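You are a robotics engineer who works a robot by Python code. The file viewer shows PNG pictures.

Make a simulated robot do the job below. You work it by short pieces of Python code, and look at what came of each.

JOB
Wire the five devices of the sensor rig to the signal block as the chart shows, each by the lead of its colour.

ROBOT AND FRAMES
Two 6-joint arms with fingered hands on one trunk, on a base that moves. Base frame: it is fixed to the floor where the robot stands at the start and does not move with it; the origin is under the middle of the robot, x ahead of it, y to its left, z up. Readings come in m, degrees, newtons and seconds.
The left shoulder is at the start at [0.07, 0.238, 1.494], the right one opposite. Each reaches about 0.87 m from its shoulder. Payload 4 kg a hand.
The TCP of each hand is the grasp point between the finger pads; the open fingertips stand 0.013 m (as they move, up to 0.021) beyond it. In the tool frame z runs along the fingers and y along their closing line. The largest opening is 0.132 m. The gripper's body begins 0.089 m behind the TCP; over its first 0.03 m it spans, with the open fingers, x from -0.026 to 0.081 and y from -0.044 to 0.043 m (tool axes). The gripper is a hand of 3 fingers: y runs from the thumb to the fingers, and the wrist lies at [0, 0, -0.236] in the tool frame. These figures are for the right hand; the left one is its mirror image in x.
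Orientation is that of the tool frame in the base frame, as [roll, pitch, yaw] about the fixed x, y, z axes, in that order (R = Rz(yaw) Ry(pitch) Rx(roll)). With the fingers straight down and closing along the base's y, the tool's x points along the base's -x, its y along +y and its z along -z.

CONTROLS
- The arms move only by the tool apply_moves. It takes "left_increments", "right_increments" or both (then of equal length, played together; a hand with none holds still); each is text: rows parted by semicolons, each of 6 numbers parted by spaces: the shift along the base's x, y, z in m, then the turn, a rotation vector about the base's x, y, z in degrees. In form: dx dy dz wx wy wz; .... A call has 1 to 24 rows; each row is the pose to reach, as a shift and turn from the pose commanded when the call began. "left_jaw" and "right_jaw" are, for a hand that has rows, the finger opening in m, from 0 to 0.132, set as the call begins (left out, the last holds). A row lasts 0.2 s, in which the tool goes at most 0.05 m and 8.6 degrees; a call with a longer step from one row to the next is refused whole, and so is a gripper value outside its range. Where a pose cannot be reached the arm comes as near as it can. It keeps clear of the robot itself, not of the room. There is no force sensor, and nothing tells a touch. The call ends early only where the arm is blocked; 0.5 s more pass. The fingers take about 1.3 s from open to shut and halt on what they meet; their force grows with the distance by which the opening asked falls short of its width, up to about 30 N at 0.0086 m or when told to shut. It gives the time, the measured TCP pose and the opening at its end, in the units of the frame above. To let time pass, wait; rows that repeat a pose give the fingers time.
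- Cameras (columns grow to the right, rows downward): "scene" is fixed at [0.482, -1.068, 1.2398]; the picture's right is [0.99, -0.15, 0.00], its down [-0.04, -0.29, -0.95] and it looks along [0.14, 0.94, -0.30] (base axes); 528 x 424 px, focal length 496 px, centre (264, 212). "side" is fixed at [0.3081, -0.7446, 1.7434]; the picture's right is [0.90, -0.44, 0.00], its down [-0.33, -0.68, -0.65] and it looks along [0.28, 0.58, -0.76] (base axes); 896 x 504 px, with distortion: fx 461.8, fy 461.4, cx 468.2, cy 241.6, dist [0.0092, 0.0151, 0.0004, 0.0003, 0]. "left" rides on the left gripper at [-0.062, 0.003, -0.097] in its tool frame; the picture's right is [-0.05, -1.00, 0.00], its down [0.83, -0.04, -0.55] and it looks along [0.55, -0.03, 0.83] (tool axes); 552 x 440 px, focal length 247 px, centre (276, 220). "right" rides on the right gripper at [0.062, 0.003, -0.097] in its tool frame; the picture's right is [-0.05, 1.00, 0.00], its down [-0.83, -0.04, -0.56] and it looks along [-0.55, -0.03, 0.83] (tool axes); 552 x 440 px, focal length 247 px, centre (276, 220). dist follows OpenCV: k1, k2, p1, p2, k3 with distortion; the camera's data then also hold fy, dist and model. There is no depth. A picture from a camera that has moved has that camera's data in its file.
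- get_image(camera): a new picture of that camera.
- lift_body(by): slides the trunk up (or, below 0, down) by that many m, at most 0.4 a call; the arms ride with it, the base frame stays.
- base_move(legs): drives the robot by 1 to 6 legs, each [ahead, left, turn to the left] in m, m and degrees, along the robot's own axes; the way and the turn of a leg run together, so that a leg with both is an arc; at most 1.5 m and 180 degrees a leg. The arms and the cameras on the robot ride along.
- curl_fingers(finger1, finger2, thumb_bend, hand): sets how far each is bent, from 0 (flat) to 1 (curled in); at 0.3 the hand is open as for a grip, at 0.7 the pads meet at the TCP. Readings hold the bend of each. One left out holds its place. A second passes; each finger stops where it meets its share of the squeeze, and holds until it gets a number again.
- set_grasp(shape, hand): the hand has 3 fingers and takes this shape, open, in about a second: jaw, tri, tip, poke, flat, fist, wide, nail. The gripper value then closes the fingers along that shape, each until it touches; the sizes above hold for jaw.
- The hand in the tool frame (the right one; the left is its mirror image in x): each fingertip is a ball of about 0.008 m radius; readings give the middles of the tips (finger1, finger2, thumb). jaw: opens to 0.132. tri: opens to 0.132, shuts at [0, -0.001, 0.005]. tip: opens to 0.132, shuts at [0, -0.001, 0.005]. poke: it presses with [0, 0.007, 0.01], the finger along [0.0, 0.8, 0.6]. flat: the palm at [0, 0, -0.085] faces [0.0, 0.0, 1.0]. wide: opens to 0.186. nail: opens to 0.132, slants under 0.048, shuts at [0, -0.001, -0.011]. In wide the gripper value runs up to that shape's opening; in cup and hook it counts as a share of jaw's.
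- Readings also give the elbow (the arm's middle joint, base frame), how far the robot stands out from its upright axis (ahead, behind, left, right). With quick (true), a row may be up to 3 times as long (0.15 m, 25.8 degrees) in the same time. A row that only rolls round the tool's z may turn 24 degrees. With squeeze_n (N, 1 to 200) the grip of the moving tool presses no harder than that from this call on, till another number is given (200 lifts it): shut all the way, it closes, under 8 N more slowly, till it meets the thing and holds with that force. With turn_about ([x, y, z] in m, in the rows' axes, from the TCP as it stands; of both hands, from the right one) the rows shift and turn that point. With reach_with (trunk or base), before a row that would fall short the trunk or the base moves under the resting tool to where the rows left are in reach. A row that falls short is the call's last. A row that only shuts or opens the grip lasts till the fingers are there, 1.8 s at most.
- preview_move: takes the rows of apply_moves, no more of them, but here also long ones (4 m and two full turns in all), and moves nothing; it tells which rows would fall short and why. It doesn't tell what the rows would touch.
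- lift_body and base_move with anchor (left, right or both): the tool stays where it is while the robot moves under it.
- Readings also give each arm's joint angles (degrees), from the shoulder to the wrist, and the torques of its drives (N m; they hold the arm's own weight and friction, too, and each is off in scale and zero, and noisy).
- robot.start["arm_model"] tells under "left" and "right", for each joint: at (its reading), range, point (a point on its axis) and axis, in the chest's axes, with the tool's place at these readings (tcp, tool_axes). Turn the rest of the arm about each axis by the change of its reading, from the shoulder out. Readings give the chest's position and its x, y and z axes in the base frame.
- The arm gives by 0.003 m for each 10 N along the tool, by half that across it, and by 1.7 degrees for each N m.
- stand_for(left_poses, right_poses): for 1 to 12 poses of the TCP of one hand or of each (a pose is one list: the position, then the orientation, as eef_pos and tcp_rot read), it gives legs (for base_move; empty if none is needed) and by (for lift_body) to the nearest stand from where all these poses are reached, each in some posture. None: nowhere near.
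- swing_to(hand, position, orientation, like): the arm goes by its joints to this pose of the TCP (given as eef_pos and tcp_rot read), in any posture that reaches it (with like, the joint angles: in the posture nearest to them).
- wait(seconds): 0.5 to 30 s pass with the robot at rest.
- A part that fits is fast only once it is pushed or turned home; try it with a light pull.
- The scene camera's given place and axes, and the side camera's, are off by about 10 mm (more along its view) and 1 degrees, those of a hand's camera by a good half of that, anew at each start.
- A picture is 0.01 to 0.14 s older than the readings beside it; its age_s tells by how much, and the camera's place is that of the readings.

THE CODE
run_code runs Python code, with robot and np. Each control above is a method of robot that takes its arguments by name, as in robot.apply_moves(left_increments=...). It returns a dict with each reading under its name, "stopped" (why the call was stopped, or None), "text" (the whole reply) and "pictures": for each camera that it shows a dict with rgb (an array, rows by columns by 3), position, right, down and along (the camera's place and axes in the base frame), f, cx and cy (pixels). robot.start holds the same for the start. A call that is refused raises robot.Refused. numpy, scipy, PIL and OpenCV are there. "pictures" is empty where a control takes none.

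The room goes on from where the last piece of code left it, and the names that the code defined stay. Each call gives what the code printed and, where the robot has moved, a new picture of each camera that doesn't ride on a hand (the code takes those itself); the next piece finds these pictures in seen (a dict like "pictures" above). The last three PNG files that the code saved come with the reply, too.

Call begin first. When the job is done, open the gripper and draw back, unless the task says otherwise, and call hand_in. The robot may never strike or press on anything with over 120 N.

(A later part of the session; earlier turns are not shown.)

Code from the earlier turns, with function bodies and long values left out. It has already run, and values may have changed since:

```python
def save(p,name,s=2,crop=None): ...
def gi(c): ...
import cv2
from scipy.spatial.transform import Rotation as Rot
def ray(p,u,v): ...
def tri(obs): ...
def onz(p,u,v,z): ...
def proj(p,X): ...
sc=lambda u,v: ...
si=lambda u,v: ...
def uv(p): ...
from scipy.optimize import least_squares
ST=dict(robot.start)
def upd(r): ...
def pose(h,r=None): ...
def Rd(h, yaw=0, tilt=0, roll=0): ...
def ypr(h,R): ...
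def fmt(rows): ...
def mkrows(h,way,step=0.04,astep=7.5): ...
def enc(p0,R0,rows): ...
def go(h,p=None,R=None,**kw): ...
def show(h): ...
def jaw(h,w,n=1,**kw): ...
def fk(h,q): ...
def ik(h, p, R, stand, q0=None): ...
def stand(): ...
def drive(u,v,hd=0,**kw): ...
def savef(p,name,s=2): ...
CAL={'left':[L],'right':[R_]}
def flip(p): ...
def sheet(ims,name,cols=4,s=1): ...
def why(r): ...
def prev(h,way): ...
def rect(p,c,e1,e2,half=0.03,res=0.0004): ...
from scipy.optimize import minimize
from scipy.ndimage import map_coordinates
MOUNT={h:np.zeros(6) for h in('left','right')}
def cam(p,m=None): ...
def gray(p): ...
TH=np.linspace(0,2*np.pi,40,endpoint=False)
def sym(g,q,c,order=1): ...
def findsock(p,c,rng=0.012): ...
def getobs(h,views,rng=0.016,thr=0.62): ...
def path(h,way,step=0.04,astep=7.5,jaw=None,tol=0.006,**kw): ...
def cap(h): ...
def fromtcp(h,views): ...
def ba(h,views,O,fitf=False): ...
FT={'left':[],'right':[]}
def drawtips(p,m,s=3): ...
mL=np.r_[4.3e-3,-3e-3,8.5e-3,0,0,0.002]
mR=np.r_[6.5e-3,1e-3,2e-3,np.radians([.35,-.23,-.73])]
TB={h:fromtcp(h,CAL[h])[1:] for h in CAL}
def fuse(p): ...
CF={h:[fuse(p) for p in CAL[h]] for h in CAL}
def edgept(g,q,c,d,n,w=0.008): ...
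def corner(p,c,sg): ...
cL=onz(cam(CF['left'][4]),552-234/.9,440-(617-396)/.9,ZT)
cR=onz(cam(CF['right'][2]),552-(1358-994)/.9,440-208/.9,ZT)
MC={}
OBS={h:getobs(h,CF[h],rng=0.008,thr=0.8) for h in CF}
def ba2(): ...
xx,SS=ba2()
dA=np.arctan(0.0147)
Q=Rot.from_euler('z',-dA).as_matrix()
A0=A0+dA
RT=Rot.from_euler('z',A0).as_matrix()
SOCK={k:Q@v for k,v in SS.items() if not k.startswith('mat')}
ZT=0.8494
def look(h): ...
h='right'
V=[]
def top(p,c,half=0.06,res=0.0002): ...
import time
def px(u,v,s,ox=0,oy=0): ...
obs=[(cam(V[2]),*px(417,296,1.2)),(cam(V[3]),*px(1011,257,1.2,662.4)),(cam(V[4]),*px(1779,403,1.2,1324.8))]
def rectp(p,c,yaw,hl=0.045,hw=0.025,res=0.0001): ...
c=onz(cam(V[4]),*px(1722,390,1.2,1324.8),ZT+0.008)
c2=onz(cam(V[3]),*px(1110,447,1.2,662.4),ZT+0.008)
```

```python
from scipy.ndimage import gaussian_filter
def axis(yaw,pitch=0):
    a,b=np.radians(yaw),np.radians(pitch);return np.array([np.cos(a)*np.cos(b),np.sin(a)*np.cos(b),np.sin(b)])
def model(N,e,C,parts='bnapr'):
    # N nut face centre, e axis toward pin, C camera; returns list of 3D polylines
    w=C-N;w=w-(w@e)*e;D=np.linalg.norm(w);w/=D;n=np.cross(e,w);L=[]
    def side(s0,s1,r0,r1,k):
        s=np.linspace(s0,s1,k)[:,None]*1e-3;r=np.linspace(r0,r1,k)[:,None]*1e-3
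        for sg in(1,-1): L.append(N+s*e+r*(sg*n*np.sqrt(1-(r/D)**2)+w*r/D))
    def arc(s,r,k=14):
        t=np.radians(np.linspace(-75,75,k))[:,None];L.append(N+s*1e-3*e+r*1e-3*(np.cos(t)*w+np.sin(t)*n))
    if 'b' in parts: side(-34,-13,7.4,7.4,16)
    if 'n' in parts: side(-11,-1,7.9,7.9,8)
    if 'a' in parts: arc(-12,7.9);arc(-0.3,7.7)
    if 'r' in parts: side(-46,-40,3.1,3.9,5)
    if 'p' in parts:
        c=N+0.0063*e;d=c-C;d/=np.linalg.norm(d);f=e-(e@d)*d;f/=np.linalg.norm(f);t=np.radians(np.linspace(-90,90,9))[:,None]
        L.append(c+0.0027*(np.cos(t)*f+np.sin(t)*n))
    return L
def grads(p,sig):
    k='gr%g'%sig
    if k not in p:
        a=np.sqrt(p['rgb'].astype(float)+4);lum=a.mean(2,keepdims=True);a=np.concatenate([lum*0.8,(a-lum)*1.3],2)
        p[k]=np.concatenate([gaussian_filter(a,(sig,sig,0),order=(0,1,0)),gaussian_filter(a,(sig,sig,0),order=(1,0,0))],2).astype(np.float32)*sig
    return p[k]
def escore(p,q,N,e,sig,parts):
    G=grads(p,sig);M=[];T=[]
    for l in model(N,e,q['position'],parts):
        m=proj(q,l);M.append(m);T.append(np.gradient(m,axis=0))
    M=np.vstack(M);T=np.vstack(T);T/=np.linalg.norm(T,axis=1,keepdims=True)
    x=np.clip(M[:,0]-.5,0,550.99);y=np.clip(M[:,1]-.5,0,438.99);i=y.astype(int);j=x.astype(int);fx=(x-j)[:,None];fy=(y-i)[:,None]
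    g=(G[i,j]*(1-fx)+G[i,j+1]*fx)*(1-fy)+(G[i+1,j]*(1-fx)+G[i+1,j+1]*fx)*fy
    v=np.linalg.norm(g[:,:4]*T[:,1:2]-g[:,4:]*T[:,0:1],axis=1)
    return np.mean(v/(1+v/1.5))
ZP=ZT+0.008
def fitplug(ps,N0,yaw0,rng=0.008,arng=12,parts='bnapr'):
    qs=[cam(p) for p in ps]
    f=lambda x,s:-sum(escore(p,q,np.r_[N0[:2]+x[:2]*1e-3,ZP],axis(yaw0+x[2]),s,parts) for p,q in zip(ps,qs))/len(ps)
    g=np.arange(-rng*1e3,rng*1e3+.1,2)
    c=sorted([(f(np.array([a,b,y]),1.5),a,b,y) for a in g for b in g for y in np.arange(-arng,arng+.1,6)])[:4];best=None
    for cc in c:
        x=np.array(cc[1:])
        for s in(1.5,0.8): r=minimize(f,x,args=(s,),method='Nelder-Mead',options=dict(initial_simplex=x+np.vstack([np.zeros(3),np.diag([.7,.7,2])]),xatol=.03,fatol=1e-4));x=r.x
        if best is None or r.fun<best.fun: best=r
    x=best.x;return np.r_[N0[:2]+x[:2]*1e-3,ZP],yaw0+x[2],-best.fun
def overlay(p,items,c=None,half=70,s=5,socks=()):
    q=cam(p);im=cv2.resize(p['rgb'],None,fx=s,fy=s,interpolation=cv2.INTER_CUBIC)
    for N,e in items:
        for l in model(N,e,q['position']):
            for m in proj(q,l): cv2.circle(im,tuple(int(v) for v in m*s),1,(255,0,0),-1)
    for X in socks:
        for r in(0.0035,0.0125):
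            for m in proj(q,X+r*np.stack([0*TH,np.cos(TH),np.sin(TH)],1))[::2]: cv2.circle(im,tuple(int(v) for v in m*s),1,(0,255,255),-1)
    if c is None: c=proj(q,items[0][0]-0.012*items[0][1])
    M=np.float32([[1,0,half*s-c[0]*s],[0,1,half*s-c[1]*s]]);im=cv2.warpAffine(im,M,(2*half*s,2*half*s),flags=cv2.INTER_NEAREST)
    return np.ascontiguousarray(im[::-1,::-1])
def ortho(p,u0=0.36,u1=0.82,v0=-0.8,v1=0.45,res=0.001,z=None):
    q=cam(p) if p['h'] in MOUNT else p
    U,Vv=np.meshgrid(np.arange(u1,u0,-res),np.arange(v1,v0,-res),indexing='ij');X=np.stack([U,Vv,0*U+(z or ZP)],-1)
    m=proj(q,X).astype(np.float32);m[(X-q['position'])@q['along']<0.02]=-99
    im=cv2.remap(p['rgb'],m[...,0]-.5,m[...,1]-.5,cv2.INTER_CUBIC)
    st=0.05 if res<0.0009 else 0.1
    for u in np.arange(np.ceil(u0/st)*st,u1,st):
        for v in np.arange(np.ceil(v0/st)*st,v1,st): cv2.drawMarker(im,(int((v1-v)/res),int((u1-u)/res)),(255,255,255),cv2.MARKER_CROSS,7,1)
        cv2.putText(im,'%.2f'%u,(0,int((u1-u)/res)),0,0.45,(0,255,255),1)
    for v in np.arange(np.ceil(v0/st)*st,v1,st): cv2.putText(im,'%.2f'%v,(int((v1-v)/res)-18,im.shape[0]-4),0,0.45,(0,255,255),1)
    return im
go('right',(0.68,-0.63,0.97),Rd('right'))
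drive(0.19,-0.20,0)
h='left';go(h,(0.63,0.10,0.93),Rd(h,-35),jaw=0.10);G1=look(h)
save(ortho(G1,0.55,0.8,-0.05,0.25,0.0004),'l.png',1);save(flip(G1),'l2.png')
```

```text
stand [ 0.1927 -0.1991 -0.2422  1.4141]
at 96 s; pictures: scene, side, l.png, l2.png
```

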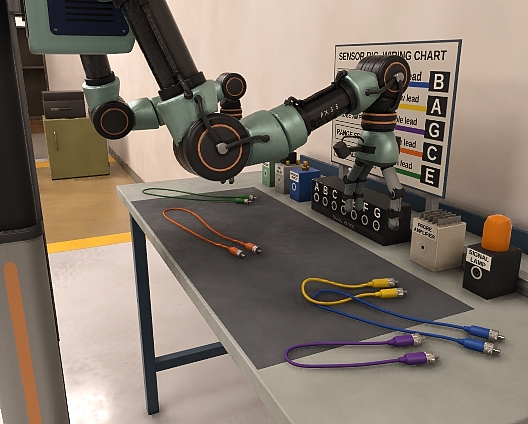

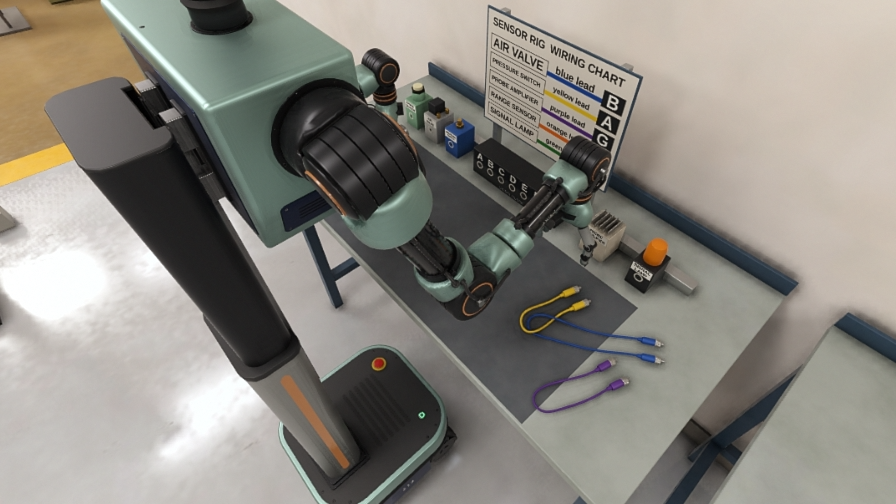

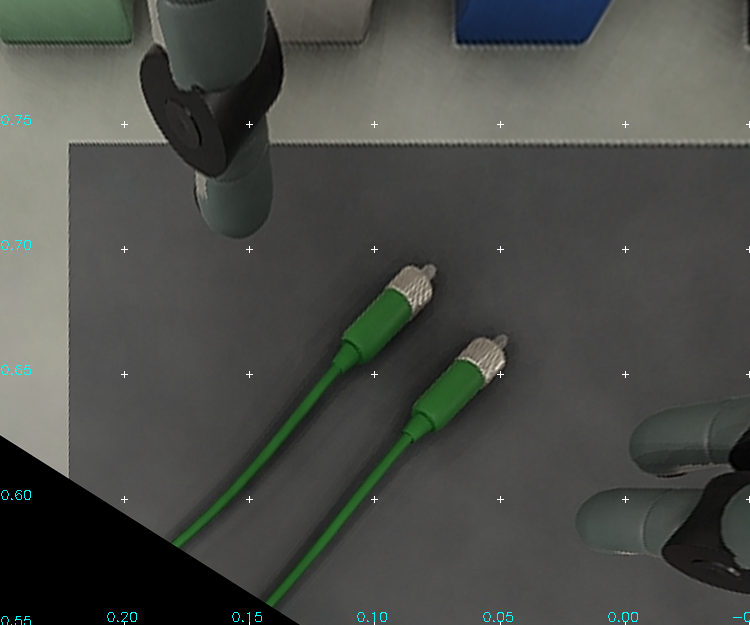

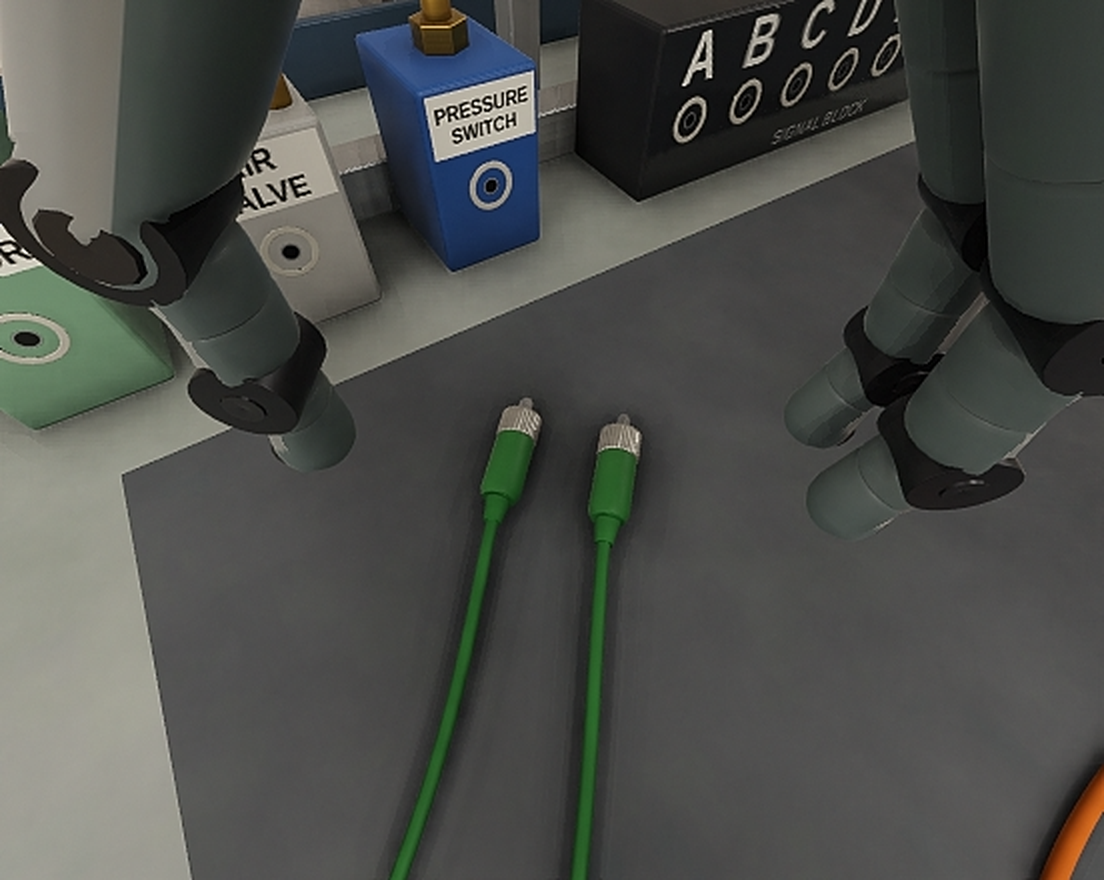

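```python
t=time.time()
g2=fitplug([G1],np.array([0.661,0.051]),-43);g1=fitplug([G1],np.array([0.689,0.080]),-41);print(g1,g2,time.time()-t)
save(overlay(G1,[(g[0],axis(g[1])) for g in(g2,g1)],half=90),'l.png',1)
def bright(a,g=0.5): return (255*(a/255.)**g).astype(np.uint8)
save(bright(flip(FT['left'][2])[90:280,170:552]),'l2.png',5)
```

```text
(array([0.6865, 0.0834, 0.8574]), np.float64(-43.838820995088724), np.float64(0.5729214314378414)) (array([0.6586, 0.055 , 0.8574]), np.float64(-43.997274979764214), np.float64(0.5644660999101373)) 3.3463149070739746
at 96 s; pictures: l.png, l2.png
```

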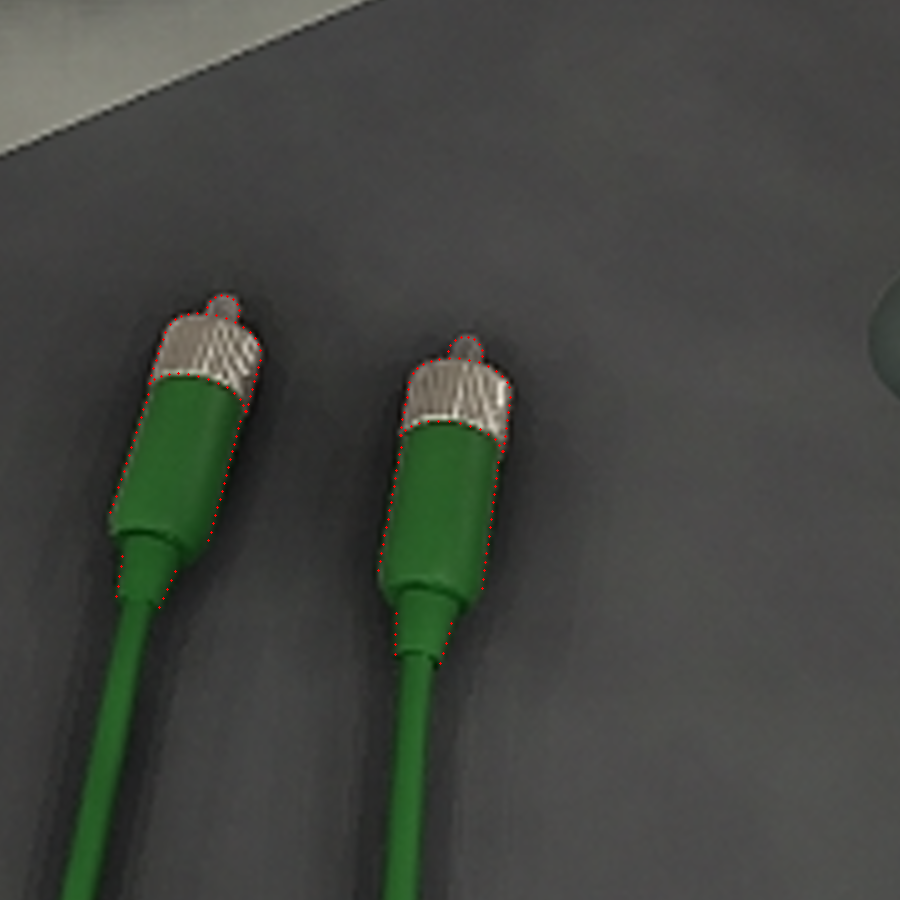

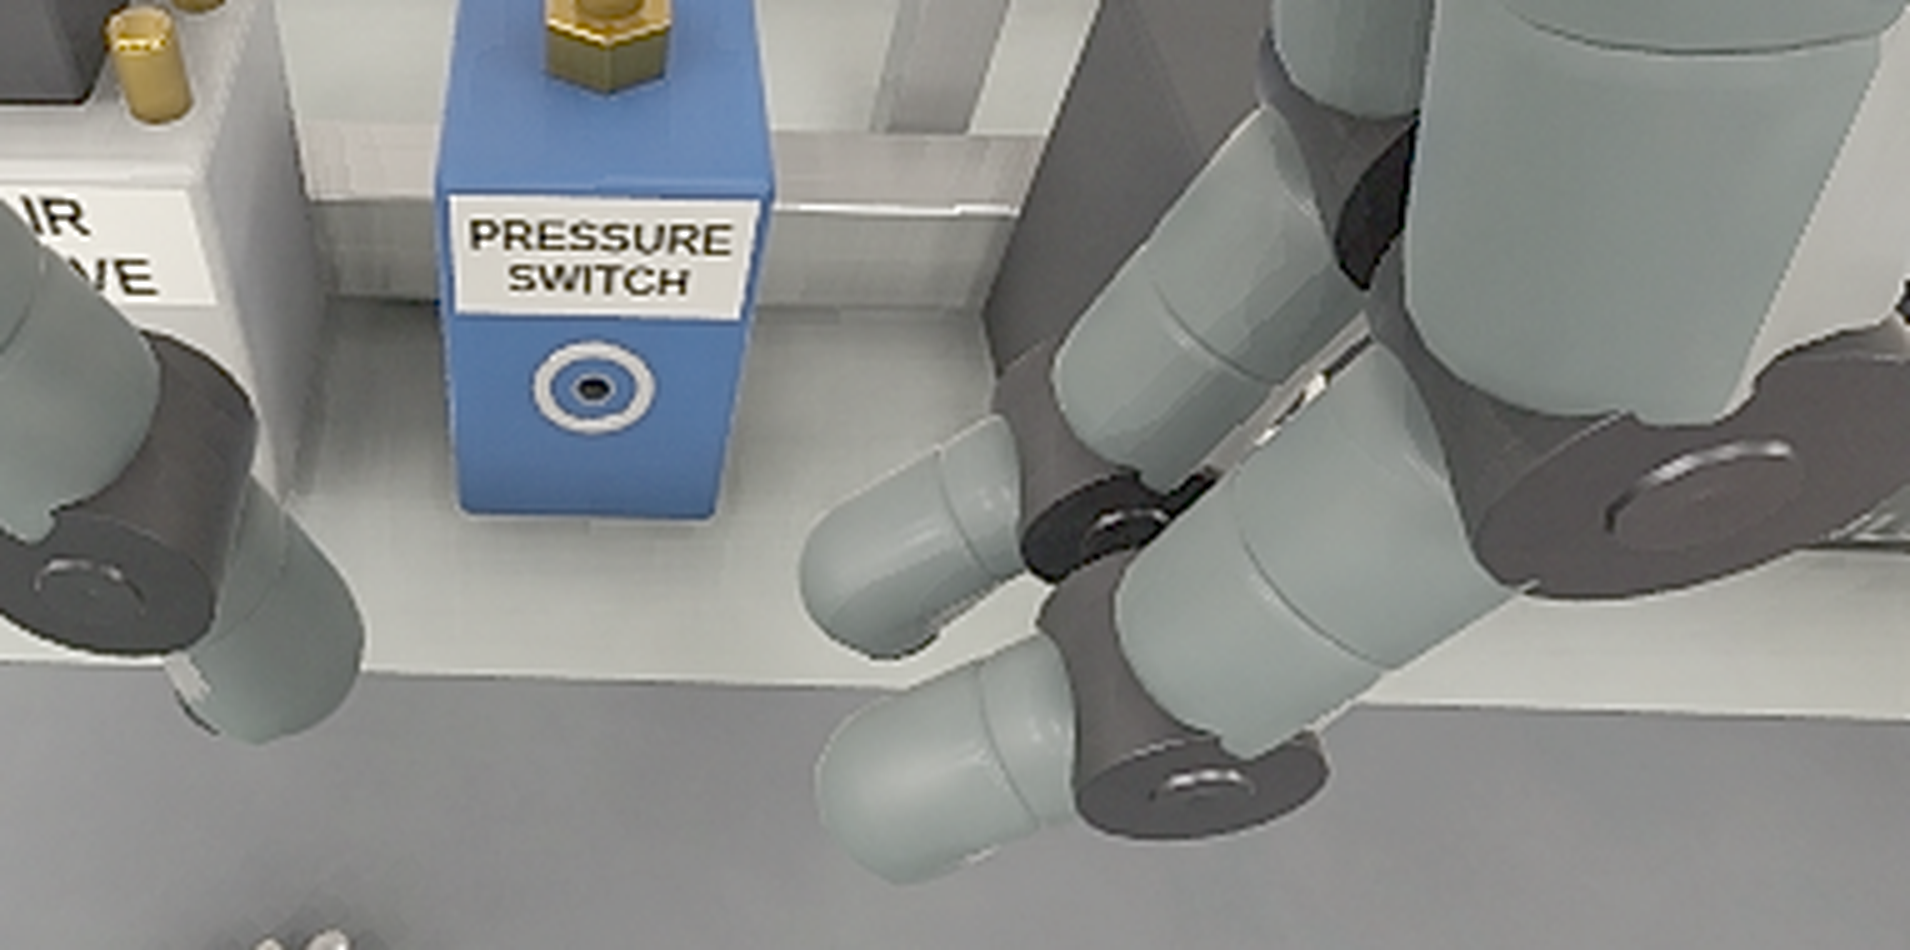

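```python
p=fuse(FT['left'][2]);q=cam(p)
def tray(q,p,u,v):
    o,d=ray(q,u,v);return p['tR'].T@(o-p['tp']),p['tR'].T@d
def fp(u,v): return 552-(170+u/5),440-(90+v/5)
def onx(o,d,x): return o+d*(x-o[0])/d[0]
print('cam',tray(q,p,0,0)[0])
for w in(0.008,0.009,0.010,0.011):
    print(w,'near distal',onx(*tray(q,p,*fp(1203,783)),-0.012-w),'far',onx(*tray(q,p,*fp(1128,525)),0.012-w),'edge',onx(*tray(q,p,*fp(1078,797)),-0.012-w),onx(*tray(q,p,*fp(1022,548)),0.012-w))
for i,(nm,pp) in enumerate([('f distal',[(1215,348),(1105,822),(985,1313),(910,1792)]),('f mid',[(1320,185),(1315,680),(1215,1165),(1135,1650)]),('th distal',[(215,243),(342,721),(440,1214),(516,1699)]),('th mid',[(150,70),(108,530),(208,1055),(290,1555)])]):
    for j,(u,v) in enumerate(pp):
        p=fuse(FT['left'][j]);x={0:-.0215,1:-.023,2:-.0105,3:-.012}[i]
        print(nm,j,onx(*tray(cam(p),p,552-u/2.4,440-(100+(v-480*j)/2.4)),x))
```

```text
cam [-0.0611 -0.002  -0.0874]
0.008 near distal [-0.02    0.0418 -0.0124] far [ 0.004   0.0426 -0.0108] edge [-0.02    0.0344 -0.0096] [ 0.004   0.0353 -0.0074]
0.009 near distal [-0.021   0.0407 -0.0142] far [ 0.003   0.0419 -0.0119] edge [-0.021   0.0335 -0.0115] [ 0.003   0.0347 -0.0086]
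0.01 near distal [-0.022   0.0396 -0.0161] far [ 0.002   0.0412 -0.0131] edge [-0.022   0.0326 -0.0134] [ 0.002   0.0342 -0.0098]
0.011 near distal [-0.023   0.0386 -0.0179] far [ 0.001   0.0405 -0.0143] edge [-0.023   0.0317 -0.0153] [ 0.001   0.0336 -0.0111]
f distal 0 [-0.0215  0.068  -0.0189]
f distal 1 [-0.0215  0.0537 -0.0192]
f distal 2 [-0.0215  0.0403 -0.0148]
f distal 3 [-0.0215  0.0303 -0.0142]
f mid 0 [-0.023   0.0524 -0.05  ]
f mid 1 [-0.023   0.0536 -0.0482]
f mid 2 [-0.023   0.0459 -0.0471]
f mid 3 [-0.023   0.0395 -0.0461]
th distal 0 [-0.0105 -0.0707 -0.0181]
th distal 1 [-0.0105 -0.0508 -0.0199]
th distal 2 [-0.0105 -0.0372 -0.0176]
th distal 3 [-0.0105 -0.0261 -0.0171]
th mid 0 [-0.012  -0.0566 -0.0495]
th mid 1 [-0.012  -0.0592 -0.0517]
th mid 2 [-0.012  -0.0525 -0.0466]
th mid 3 [-0.012  -0.0449 -0.0442]
at 96 s; pictures: none, as the robot has not moved
```

```python
BACK=0.0235;TILT=4
def gpose(h,N,yaw,up=0.,back=None,tilt=None,roll=0):
    R=Rd(h,yaw,TILT if tilt is None else tilt,roll);c=N-(back or BACK)*axis(yaw)+[0,0,0.0012+up]
    return c-R@np.array([0,-0.0005,0.0047]),R
def settle(h,p,R,tol=0.0008,n=2):
    # re-aim till the fused reading is on the target
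    for i in range(n+1):
        v=look(h);e=p-v['tp'];Re=R@v['tR'].T
        if (np.linalg.norm(e)<tol and np.linalg.norm(Rot.from_matrix(Re).as_rotvec())<0.006) or i==n: break
        rel(h,e,Rot.from_matrix(Re).as_rotvec(degrees=True))
    return v
def rel(h,d,w=(0,0,0),n=1,**kw):
    rows=[np.r_[RT@np.array(d,float),RT@np.array(w,float)]*(i+1)/n for i in range(n)]
    r=upd(robot.apply_moves(**{h+'_increments':fmt(rows)},**kw))
    if r['stopped']: print(why(r))
    return r
h='left';N,yaw,_=g2
p,R=gpose(h,N,yaw,0.025);print(ik(h,p,R,stand()))
go(h,p,R,jaw=0.027);v=settle(h,p,R);print(v['tp']-p)
N2,yaw2,s=fitplug([v],N,yaw,0.002,0);print(N2,yaw2,s);v_h=v
save(overlay(v,[(N2,axis(yaw2))],half=90),'l.png',1);show(h)
```

```text
(array([   4.,    8.,    0.,   96.,   11.,  -97., -133.]), np.float64(0.0), array([0.31, 0.08, 1.1 ]))
[-0.0001 -0.0002 -0.0003]
[0.6586 0.0551 0.8574] -44.20792593874117 0.5720564950202807
left [0.6417 0.0707 0.8876] [-44.4   4.1   0.1] open 0.0258 q [3.2, 8.1, 0.0, 96.9, 11.0, -96.9, -132.9] t 100.1
at 100 s; pictures: scene, side, l.png
```

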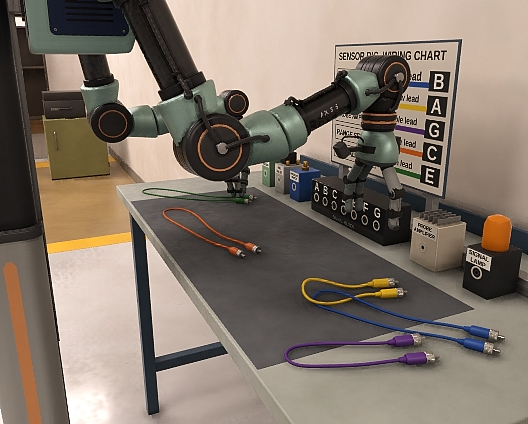

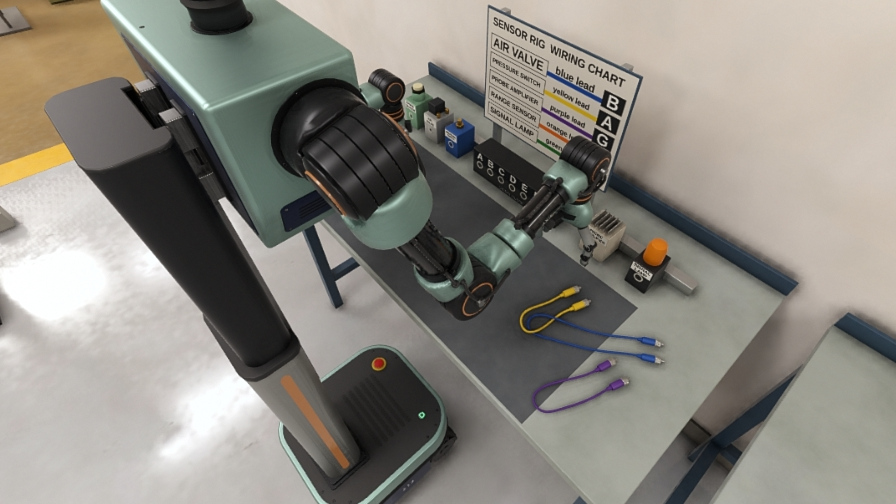

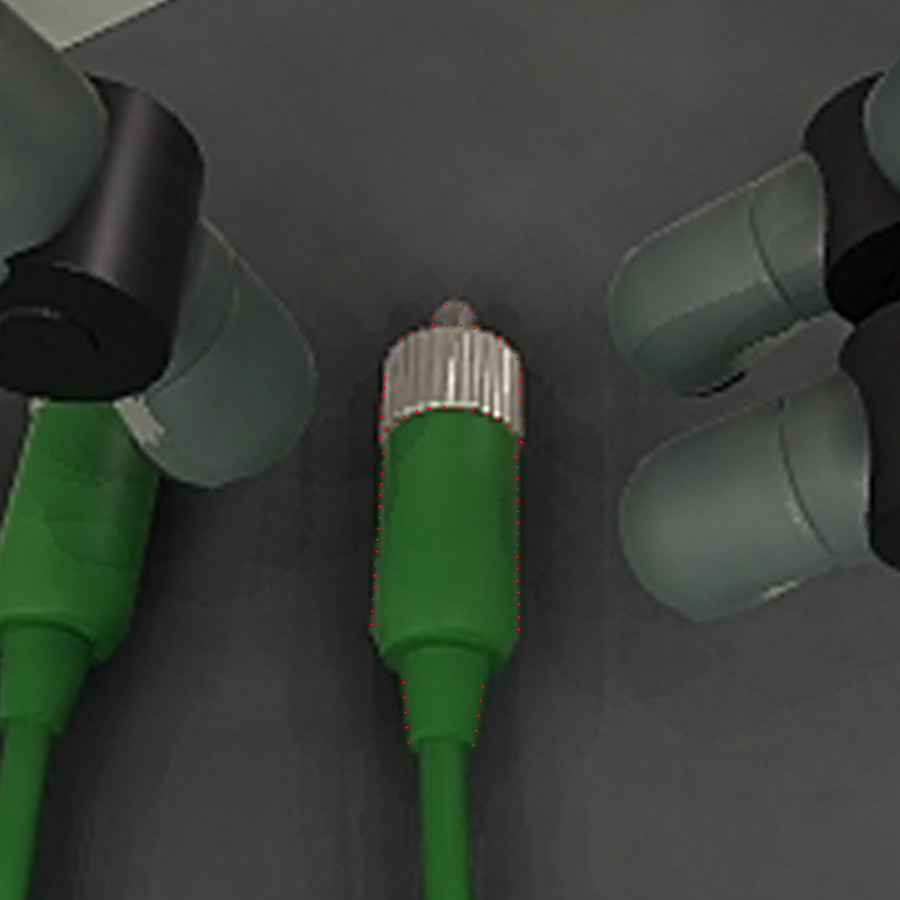

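```python
N,yaw=N2,yaw2
p,R=gpose(h,N,yaw);go(h,p,R,step=0.008);v0=settle(h,p,R,n=1);print(v0['tp']-p,ST[h+'_joint torques'])
jaw(h,0.0,n=3,squeeze_n=20);v1=look(h);print(ST[h+'_opening'],ST[h+'_fingertips'],v1['tp']-p)
N1,y1,s=fitplug([v1],N,yaw,0.002,0);print(N1,y1,s)
tN=v1['tR'].T@(N1-v1['tp']);te=v1['tR'].T@axis(y1);print(tN,te)
rel(h,(0,0,0.03),n=4);v2=look(h);print(ST[h+'_opening'],ST[h+'_fingertips'])
inh=lambda v,tN,te:(v['tp']+v['tR']@tN,v['tR']@te)
sheet([overlay(v0,[(N,axis(yaw))]),overlay(v1,[(N1,axis(y1))]),overlay(v2,[inh(v2,tN,te)])],'l.png',3,1)
```

```text
[-0.0009  0.0003  0.0018] [9.63, 1.26, -0.2, 4.09, -0.1, 1.02, -0.26]
0.0113 [[-0.0118, 0.0129, 0.0042], [0.0118, 0.0128, 0.0052], [0.0004, -0.0126, 0.0023]] [0.0025 0.0004 0.0014]
[0.6626 0.0571 0.8574] -36.6865865425389 0.4286430992768363
[ 0.0232 -0.0027  0.009 ] [ 0.9884 -0.1343  0.071 ]
0.0108 [[-0.0123, 0.0153, 0.0053], [0.0118, 0.0128, 0.0052], [0.0, -0.0129, 0.0042]]
at 106 s; pictures: scene, side
```

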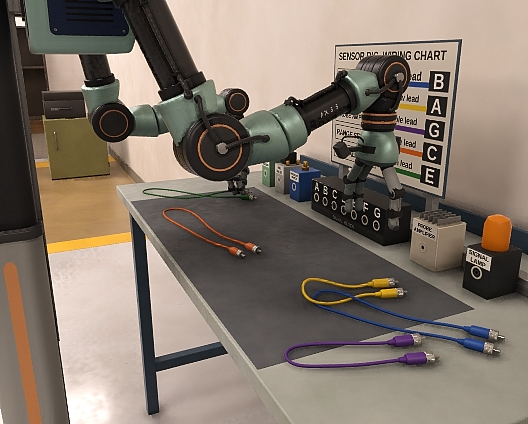

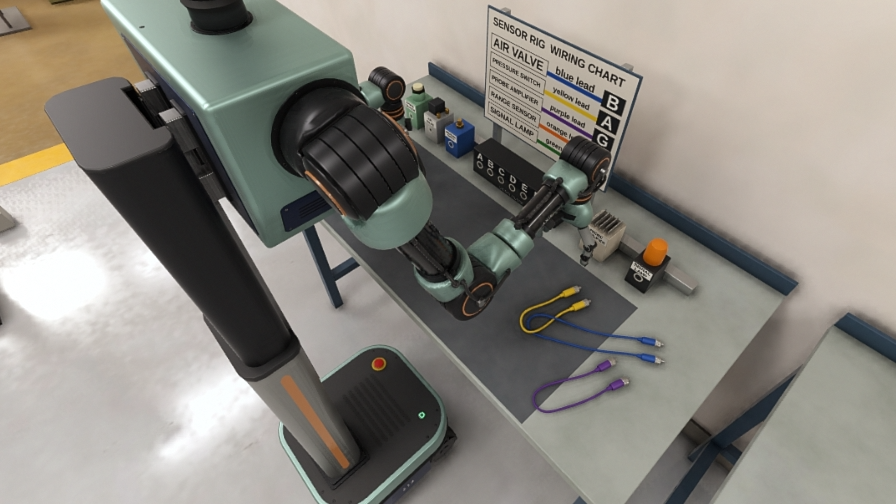

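View /workdir/runs/start0/l.png

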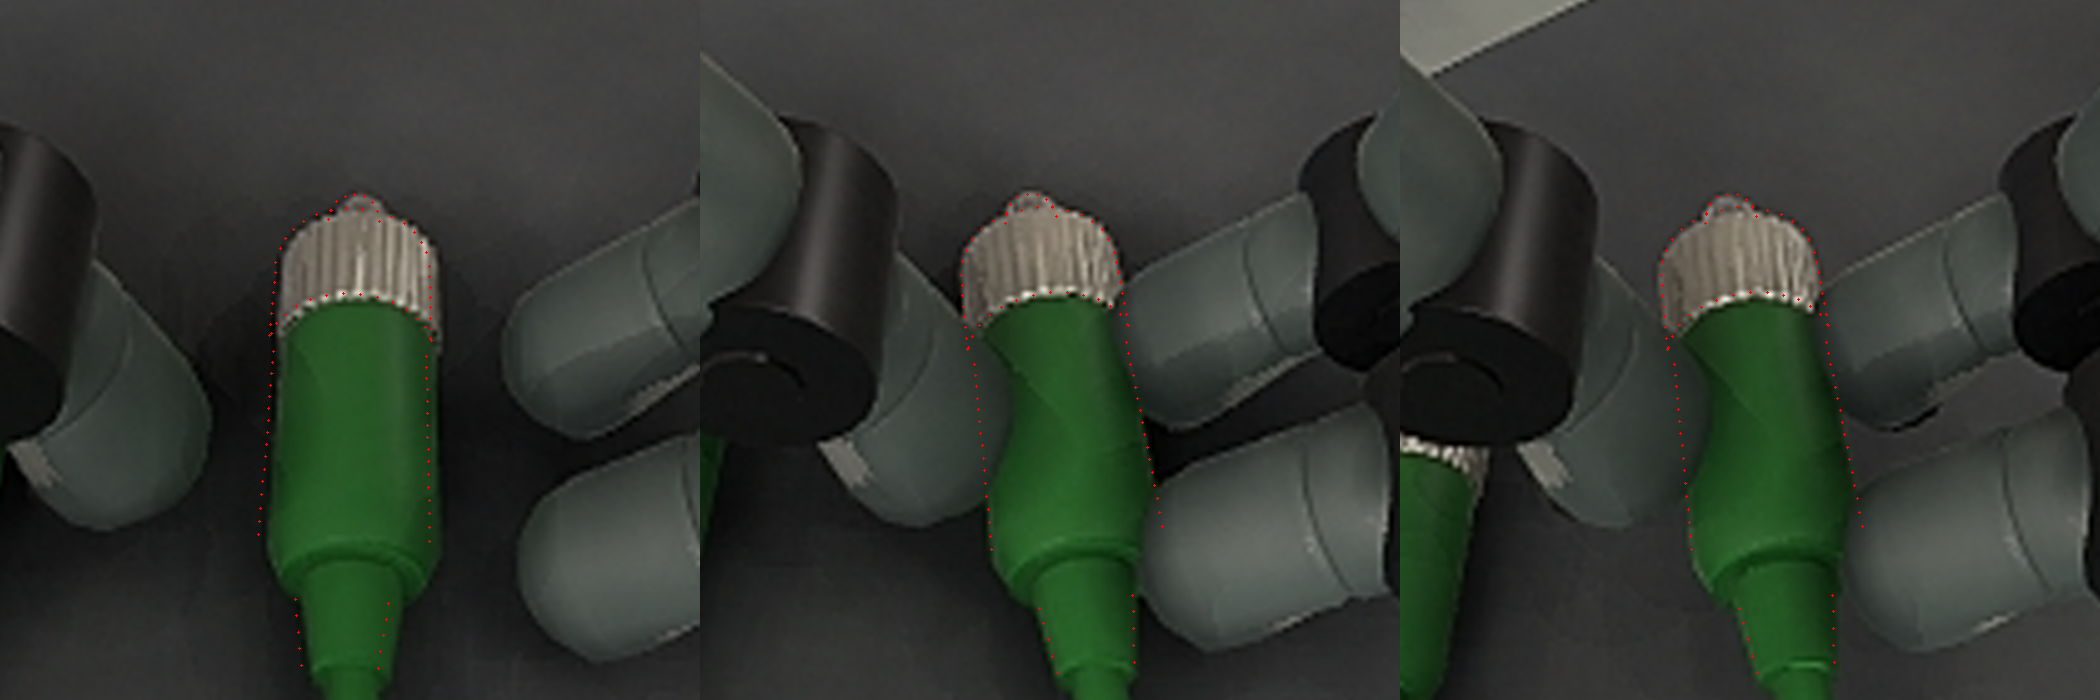

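```python
def tohand(v,N,e): return v['tR'].T@(N-v['tp']),v['tR'].T@e
def yp(e): return np.degrees(np.arctan2(e[1],e[0])),np.degrees(np.arcsin(e[2]))
def fithand(v,tN,te,wp=0.002,parts='bnapr',free=True):
    q=cam(v);N0,e0=inh(v,tN,te);y0,p0=yp(e0);c0=N0-0.022*e0
    def un(x):
        e=axis(y0+x[3],p0+x[4]);return c0+x[:3]*1e-3+0.022*e,e
    def f(x,s):
        return -escore(v,q,*un(x),s,parts)+wp*(x[2]**2+(x[4]/2.5)**2)
    best=None
    for dy in(0,-4,4):
        x=np.array([0,0,0,dy,0.])
        for s in(1.2,0.7):
            r=minimize(f,x,args=(s,),method='Nelder-Mead',options=dict(initial_simplex=x+np.vstack([np.zeros(5),np.diag([.5,.5,.5,1.5,1.5])]),xatol=.02,fatol=1e-5));x=r.x
        if best is None or r.fun<best.fun: best=r
    N,e=un(best.x);return (*tohand(v,N,e),-best.fun)
def hdesc(h,tN,te): 
    B=Rd(h);return (B@tN*1e3).round(1),np.round(yp(B@te),1)
upd(robot.wait(seconds=3));v3=look(h)
t0=tohand(v0,N,axis(yaw));print('before',hdesc(h,*t0))
for wp in(0.002,0.0002):
  for nm,v,ini in(('hover',v_h,tohand(v_h,N,axis(yaw))),('v0',v0,t0),('v1',v1,(tN,te)),('v2',v2,(tN,te)),('v3',v3,(tN,te))):
    a,b,s=fithand(v,*ini,wp=wp);print(wp,nm,hdesc(h,a,b),round(s,3),'world',inh(v,a,b)[0],np.round(yp(inh(v,a,b)[1]),1))
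a,b,s=fithand(v3,tN,te)
sheet([overlay(v2,[inh(v2,a,b)]),overlay(v3,[inh(v3,a,b)])],'l.png',2,1);print(ST[h+'_fingertips'])
```

```text
before (array([24.1,  1. , -9.3]), array([ 0.1, -3.8]))
0.002 hover (array([ 21.3,   0.9, -32.1]), array([ 0.2, -3.9])) 0.551 world [0.6585 0.0552 0.8576] [-44.2   0.2]
0.002 v0 (array([23.2,  0.2, -8.7]), array([ 0.3, -3.3])) 0.526 world [0.6574 0.0552 0.858 ] [-44.    0.5]
0.002 v1 (array([22.9,  2.7, -8.3]), array([ 8. , -2.4])) 0.42 world [0.6623 0.0574 0.858 ] [-36.4   1.7]
0.002 v2 (array([22.7,  2.8, -8.7]), array([ 8.2, -2.6])) 0.379 world [0.6602 0.0579 0.8857] [-36.1   1.3]
0.002 v3 (array([22.7,  2.9, -8.8]), array([ 8.2, -2.5])) 0.377 world [0.6602 0.0579 0.8856] [-36.1   1.4]
0.0002 hover (array([ 21.2,   0.9, -32. ]), array([ 0.1, -3.9])) 0.551 world [0.6585 0.0553 0.8577] [-44.2   0.2]
0.0002 v0 (array([23.1,  0.2, -8.5]), array([ 0.3, -3.4])) 0.527 world [0.6573 0.0553 0.8581] [-44.    0.4]
0.0002 v1 (array([22.8,  2.7, -8.2]), array([ 8., -2.])) 0.421 world [0.6623 0.0574 0.8581] [-36.4   2.1]
0.0002 v2 (array([23.1,  2.9, -9.2]), array([ 8.3, -2.2])) 0.38 world [0.6605 0.0576 0.8853] [-36.    1.7]
0.0002 v3 (array([23.2,  2.9, -9.2]), array([ 8.3, -2.1])) 0.379 world [0.6606 0.0575 0.8852] [-36.    1.8]
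[[-0.0123, 0.0153, 0.0053], [0.0118, 0.0128, 0.0052], [0.0, -0.0129, 0.0042]]
at 109 s; pictures: scene, side, l.png
```

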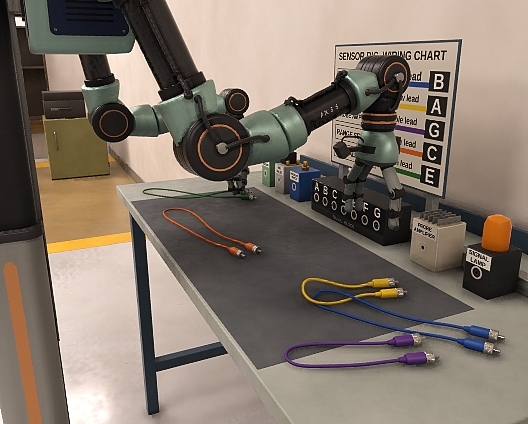

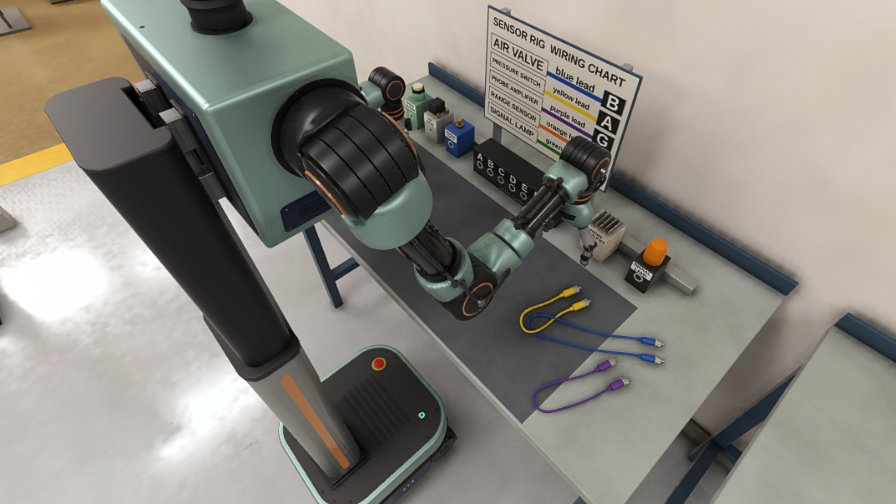

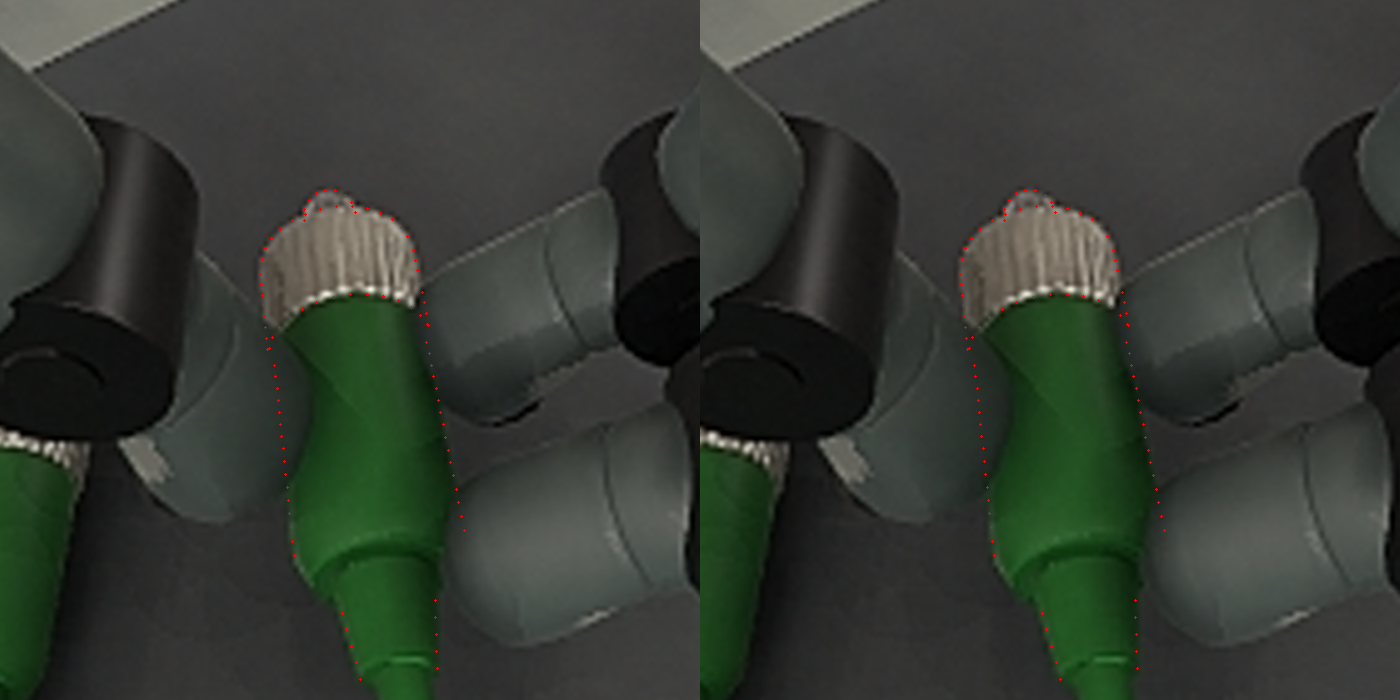

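```python
HOLD={'left':(a,b)}
def align_R(h,te,roll=0,yaw=0,pitch=0):
    R=Rd(h,0,TILT,roll);e=R@te;t=axis(yaw,pitch);c=np.cross(e,t)
    return Rot.from_rotvec(c/np.linalg.norm(c)*np.arccos(np.clip(e@t,-1,1))).as_matrix()@R
def ppose(h,N,roll=0,yaw=0):
    tN,te=HOLD[h];R=align_R(h,te,roll,yaw);return np.array(N)-R@tN,R
def sockobs(v,k,rng=0.005,guess=None):
    X,m,s=findsock(v,SOCK[k] if guess is None else guess,rng);return onz(cam(v),*m,SOCK[k][2]),s
go(h,*ppose(h,(0.70,0.03,0.915)),step=0.02,astep=6)
drive(0.19,-0.48,0)
p,R=ppose(h,SOCK['E']-[0.045,0,0]);print(ik(h,p,R,stand()))
go(h,p,R,step=0.02);v=look(h)
a,b,s=fithand(v,*HOLD[h]);print(hdesc(h,a,b),s);HOLD[h]=(a,b)
for k in 'CDEFG':
    X,s=sockobs(v,k);print(k,(X-SOCK[k])*1e3,s)
print(inh(v,a,b)[0]-SOCK['E'],yp(inh(v,a,b)[1]))
save(flip(v),'l.png',2);save(overlay(v,[inh(v,a,b)],half=90,socks=[SOCK['E']]),'l2.png',1)
```

```text
stand [ 0.193  -0.4778 -0.0422  1.4134]
(array([ 20.,  -2.,   0.,  78.,  -1., -95., -98.]), np.float64(0.0), array([ 0.4 , -0.25,  1.12]))
(array([23.1,  2.8, -9.6]), array([ 7.7, -3.7])) 0.32593390693139984
C [8.1106 6.3103 0.    ] 0.3615544705847483
D [-0.1042 -0.8871  0.    ] 0.37271777798339173
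E [-0.4674 -0.5134  0.    ] 0.962386262923019
F [-0.4888 -0.3186  0.    ] 0.9651377804498936
G [-3.4996 -6.103   0.    ] 0.46015072777138777
[-0.0442 -0.0026 -0.0004] (np.float64(-0.6782309281844281), np.float64(-1.2272944838205895))
at 116 s; pictures: scene, side, l.png, l2.png
```

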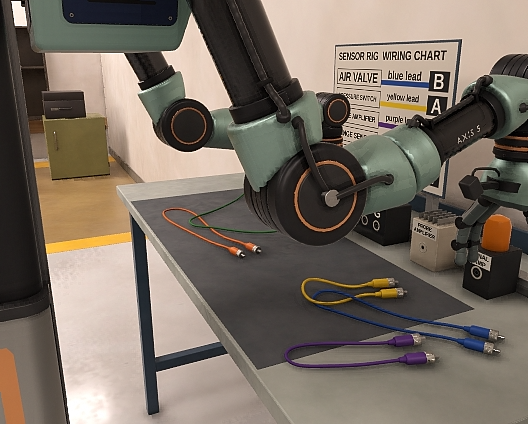

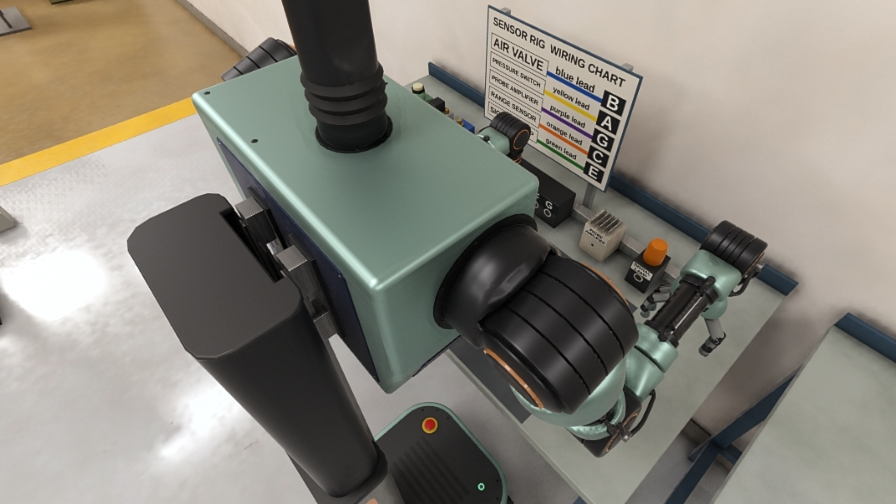

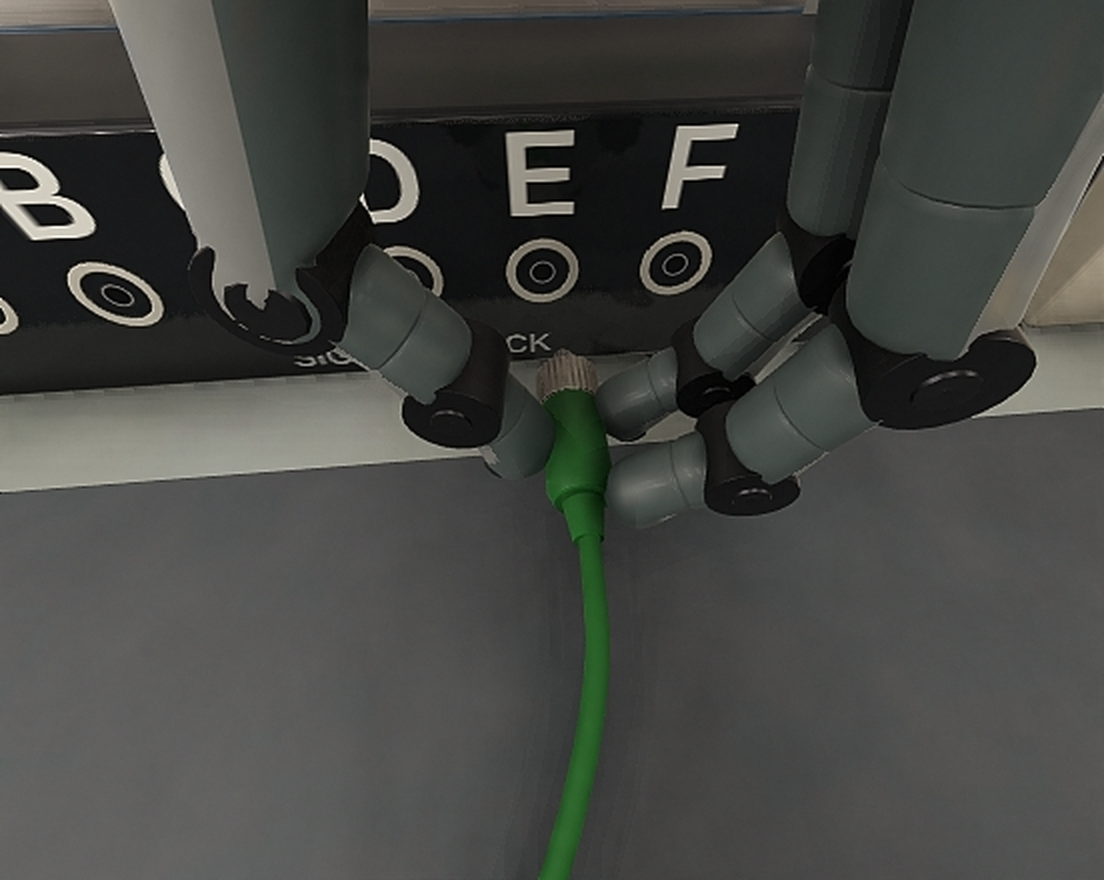

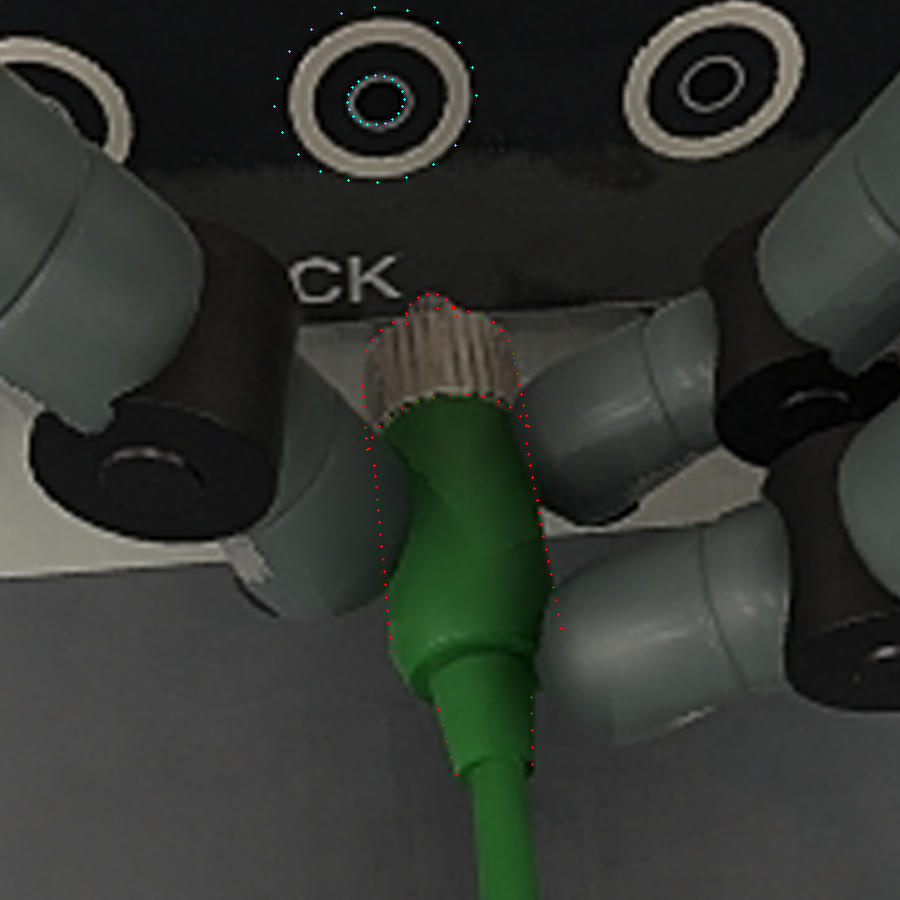

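```python
HOLD[h]=fithand(v3,tN,te)[:2];print(hdesc(h,*HOLD[h]))
def state(h,v,S,wp=0.008):
    a,b,s=fithand(v,*HOLD[h],wp=wp);N,e=inh(v,a,b)
    print('  hand',hdesc(h,a,b),'s %.2f'%s,'nut-sock mm',((N-S)*1e3).round(1),'yaw,pitch',np.round(yp(e),1),'open',ST[h+'_opening'],'tq',ST[h+'_joint torques'])
    return N,e
def servo(h,v,N,e,S,gap,n=2,rot=True):
    w=np.zeros(3)
    if rot:
        c=np.cross(e,[1,0,0]);w=c if np.linalg.norm(c)>0.008 else w
    Nn=v['tp']+Rot.from_rotvec(w).apply(N-v['tp'])
    rel(h,S-[gap,0,0]-Nn,np.degrees(w),n=n);return look(h)
S,_=sockobs(v,'E');N,e=state(h,v,S)
v=servo(h,v,N,e,S,0.026);S2,s=sockobs(v,'E');print((S2-SOCK['E'])*1e3,s);S=S2 if s>0.85 else S;N,e=state(h,v,S);o1=overlay(v,[(N,e)],socks=[S],half=60)
v=servo(h,v,N,e,S,0.012,rot=False);S2,s=sockobs(v,'F');print((S2-SOCK['F'])*1e3,s);N,e=state(h,v,S);o2=overlay(v,[(N,e)],socks=[S],half=60)
sheet([o1,o2],'l.png',2,1.5)
```

```text
(array([22.7,  2.9, -8.8]), array([ 8.2, -2.5]))
  hand (array([23. ,  2.8, -9.5]), array([ 7.7, -3.7])) s 0.32 nut-sock mm [-43.8  -2.1  -0.3] yaw,pitch [-0.7 -1.2] open 0.0107 tq [14.89, 0.3, -0.33, 5.98, -0.03, 0.37, -0.31]
[-0.7922 -0.1364  0.    ] 0.945997056983119
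  hand (array([22.9,  2.7, -9.1]), array([ 7.6, -2.9])) s 0.36 nut-sock mm [-27.    0.2   1.5] yaw,pitch [-0.3  0.6] open 0.0107 tq [16.14, -0.37, -0.63, 5.2, -0.01, 0.5, -0.26]
[ 1.852  -6.4273  0.    ] 0.5202535816571203
  hand (array([22.8,  2.7, -9.2]), array([ 7.9, -3. ])) s 0.35 nut-sock mm [-10.   -0.6  -0.7] yaw,pitch [-0.   0.5] open 0.0107 tq [16.55, -0.35, -0.28, 5.81, -0.05, 0.46, -0.27]
at 118 s; pictures: scene, side, l.png
```

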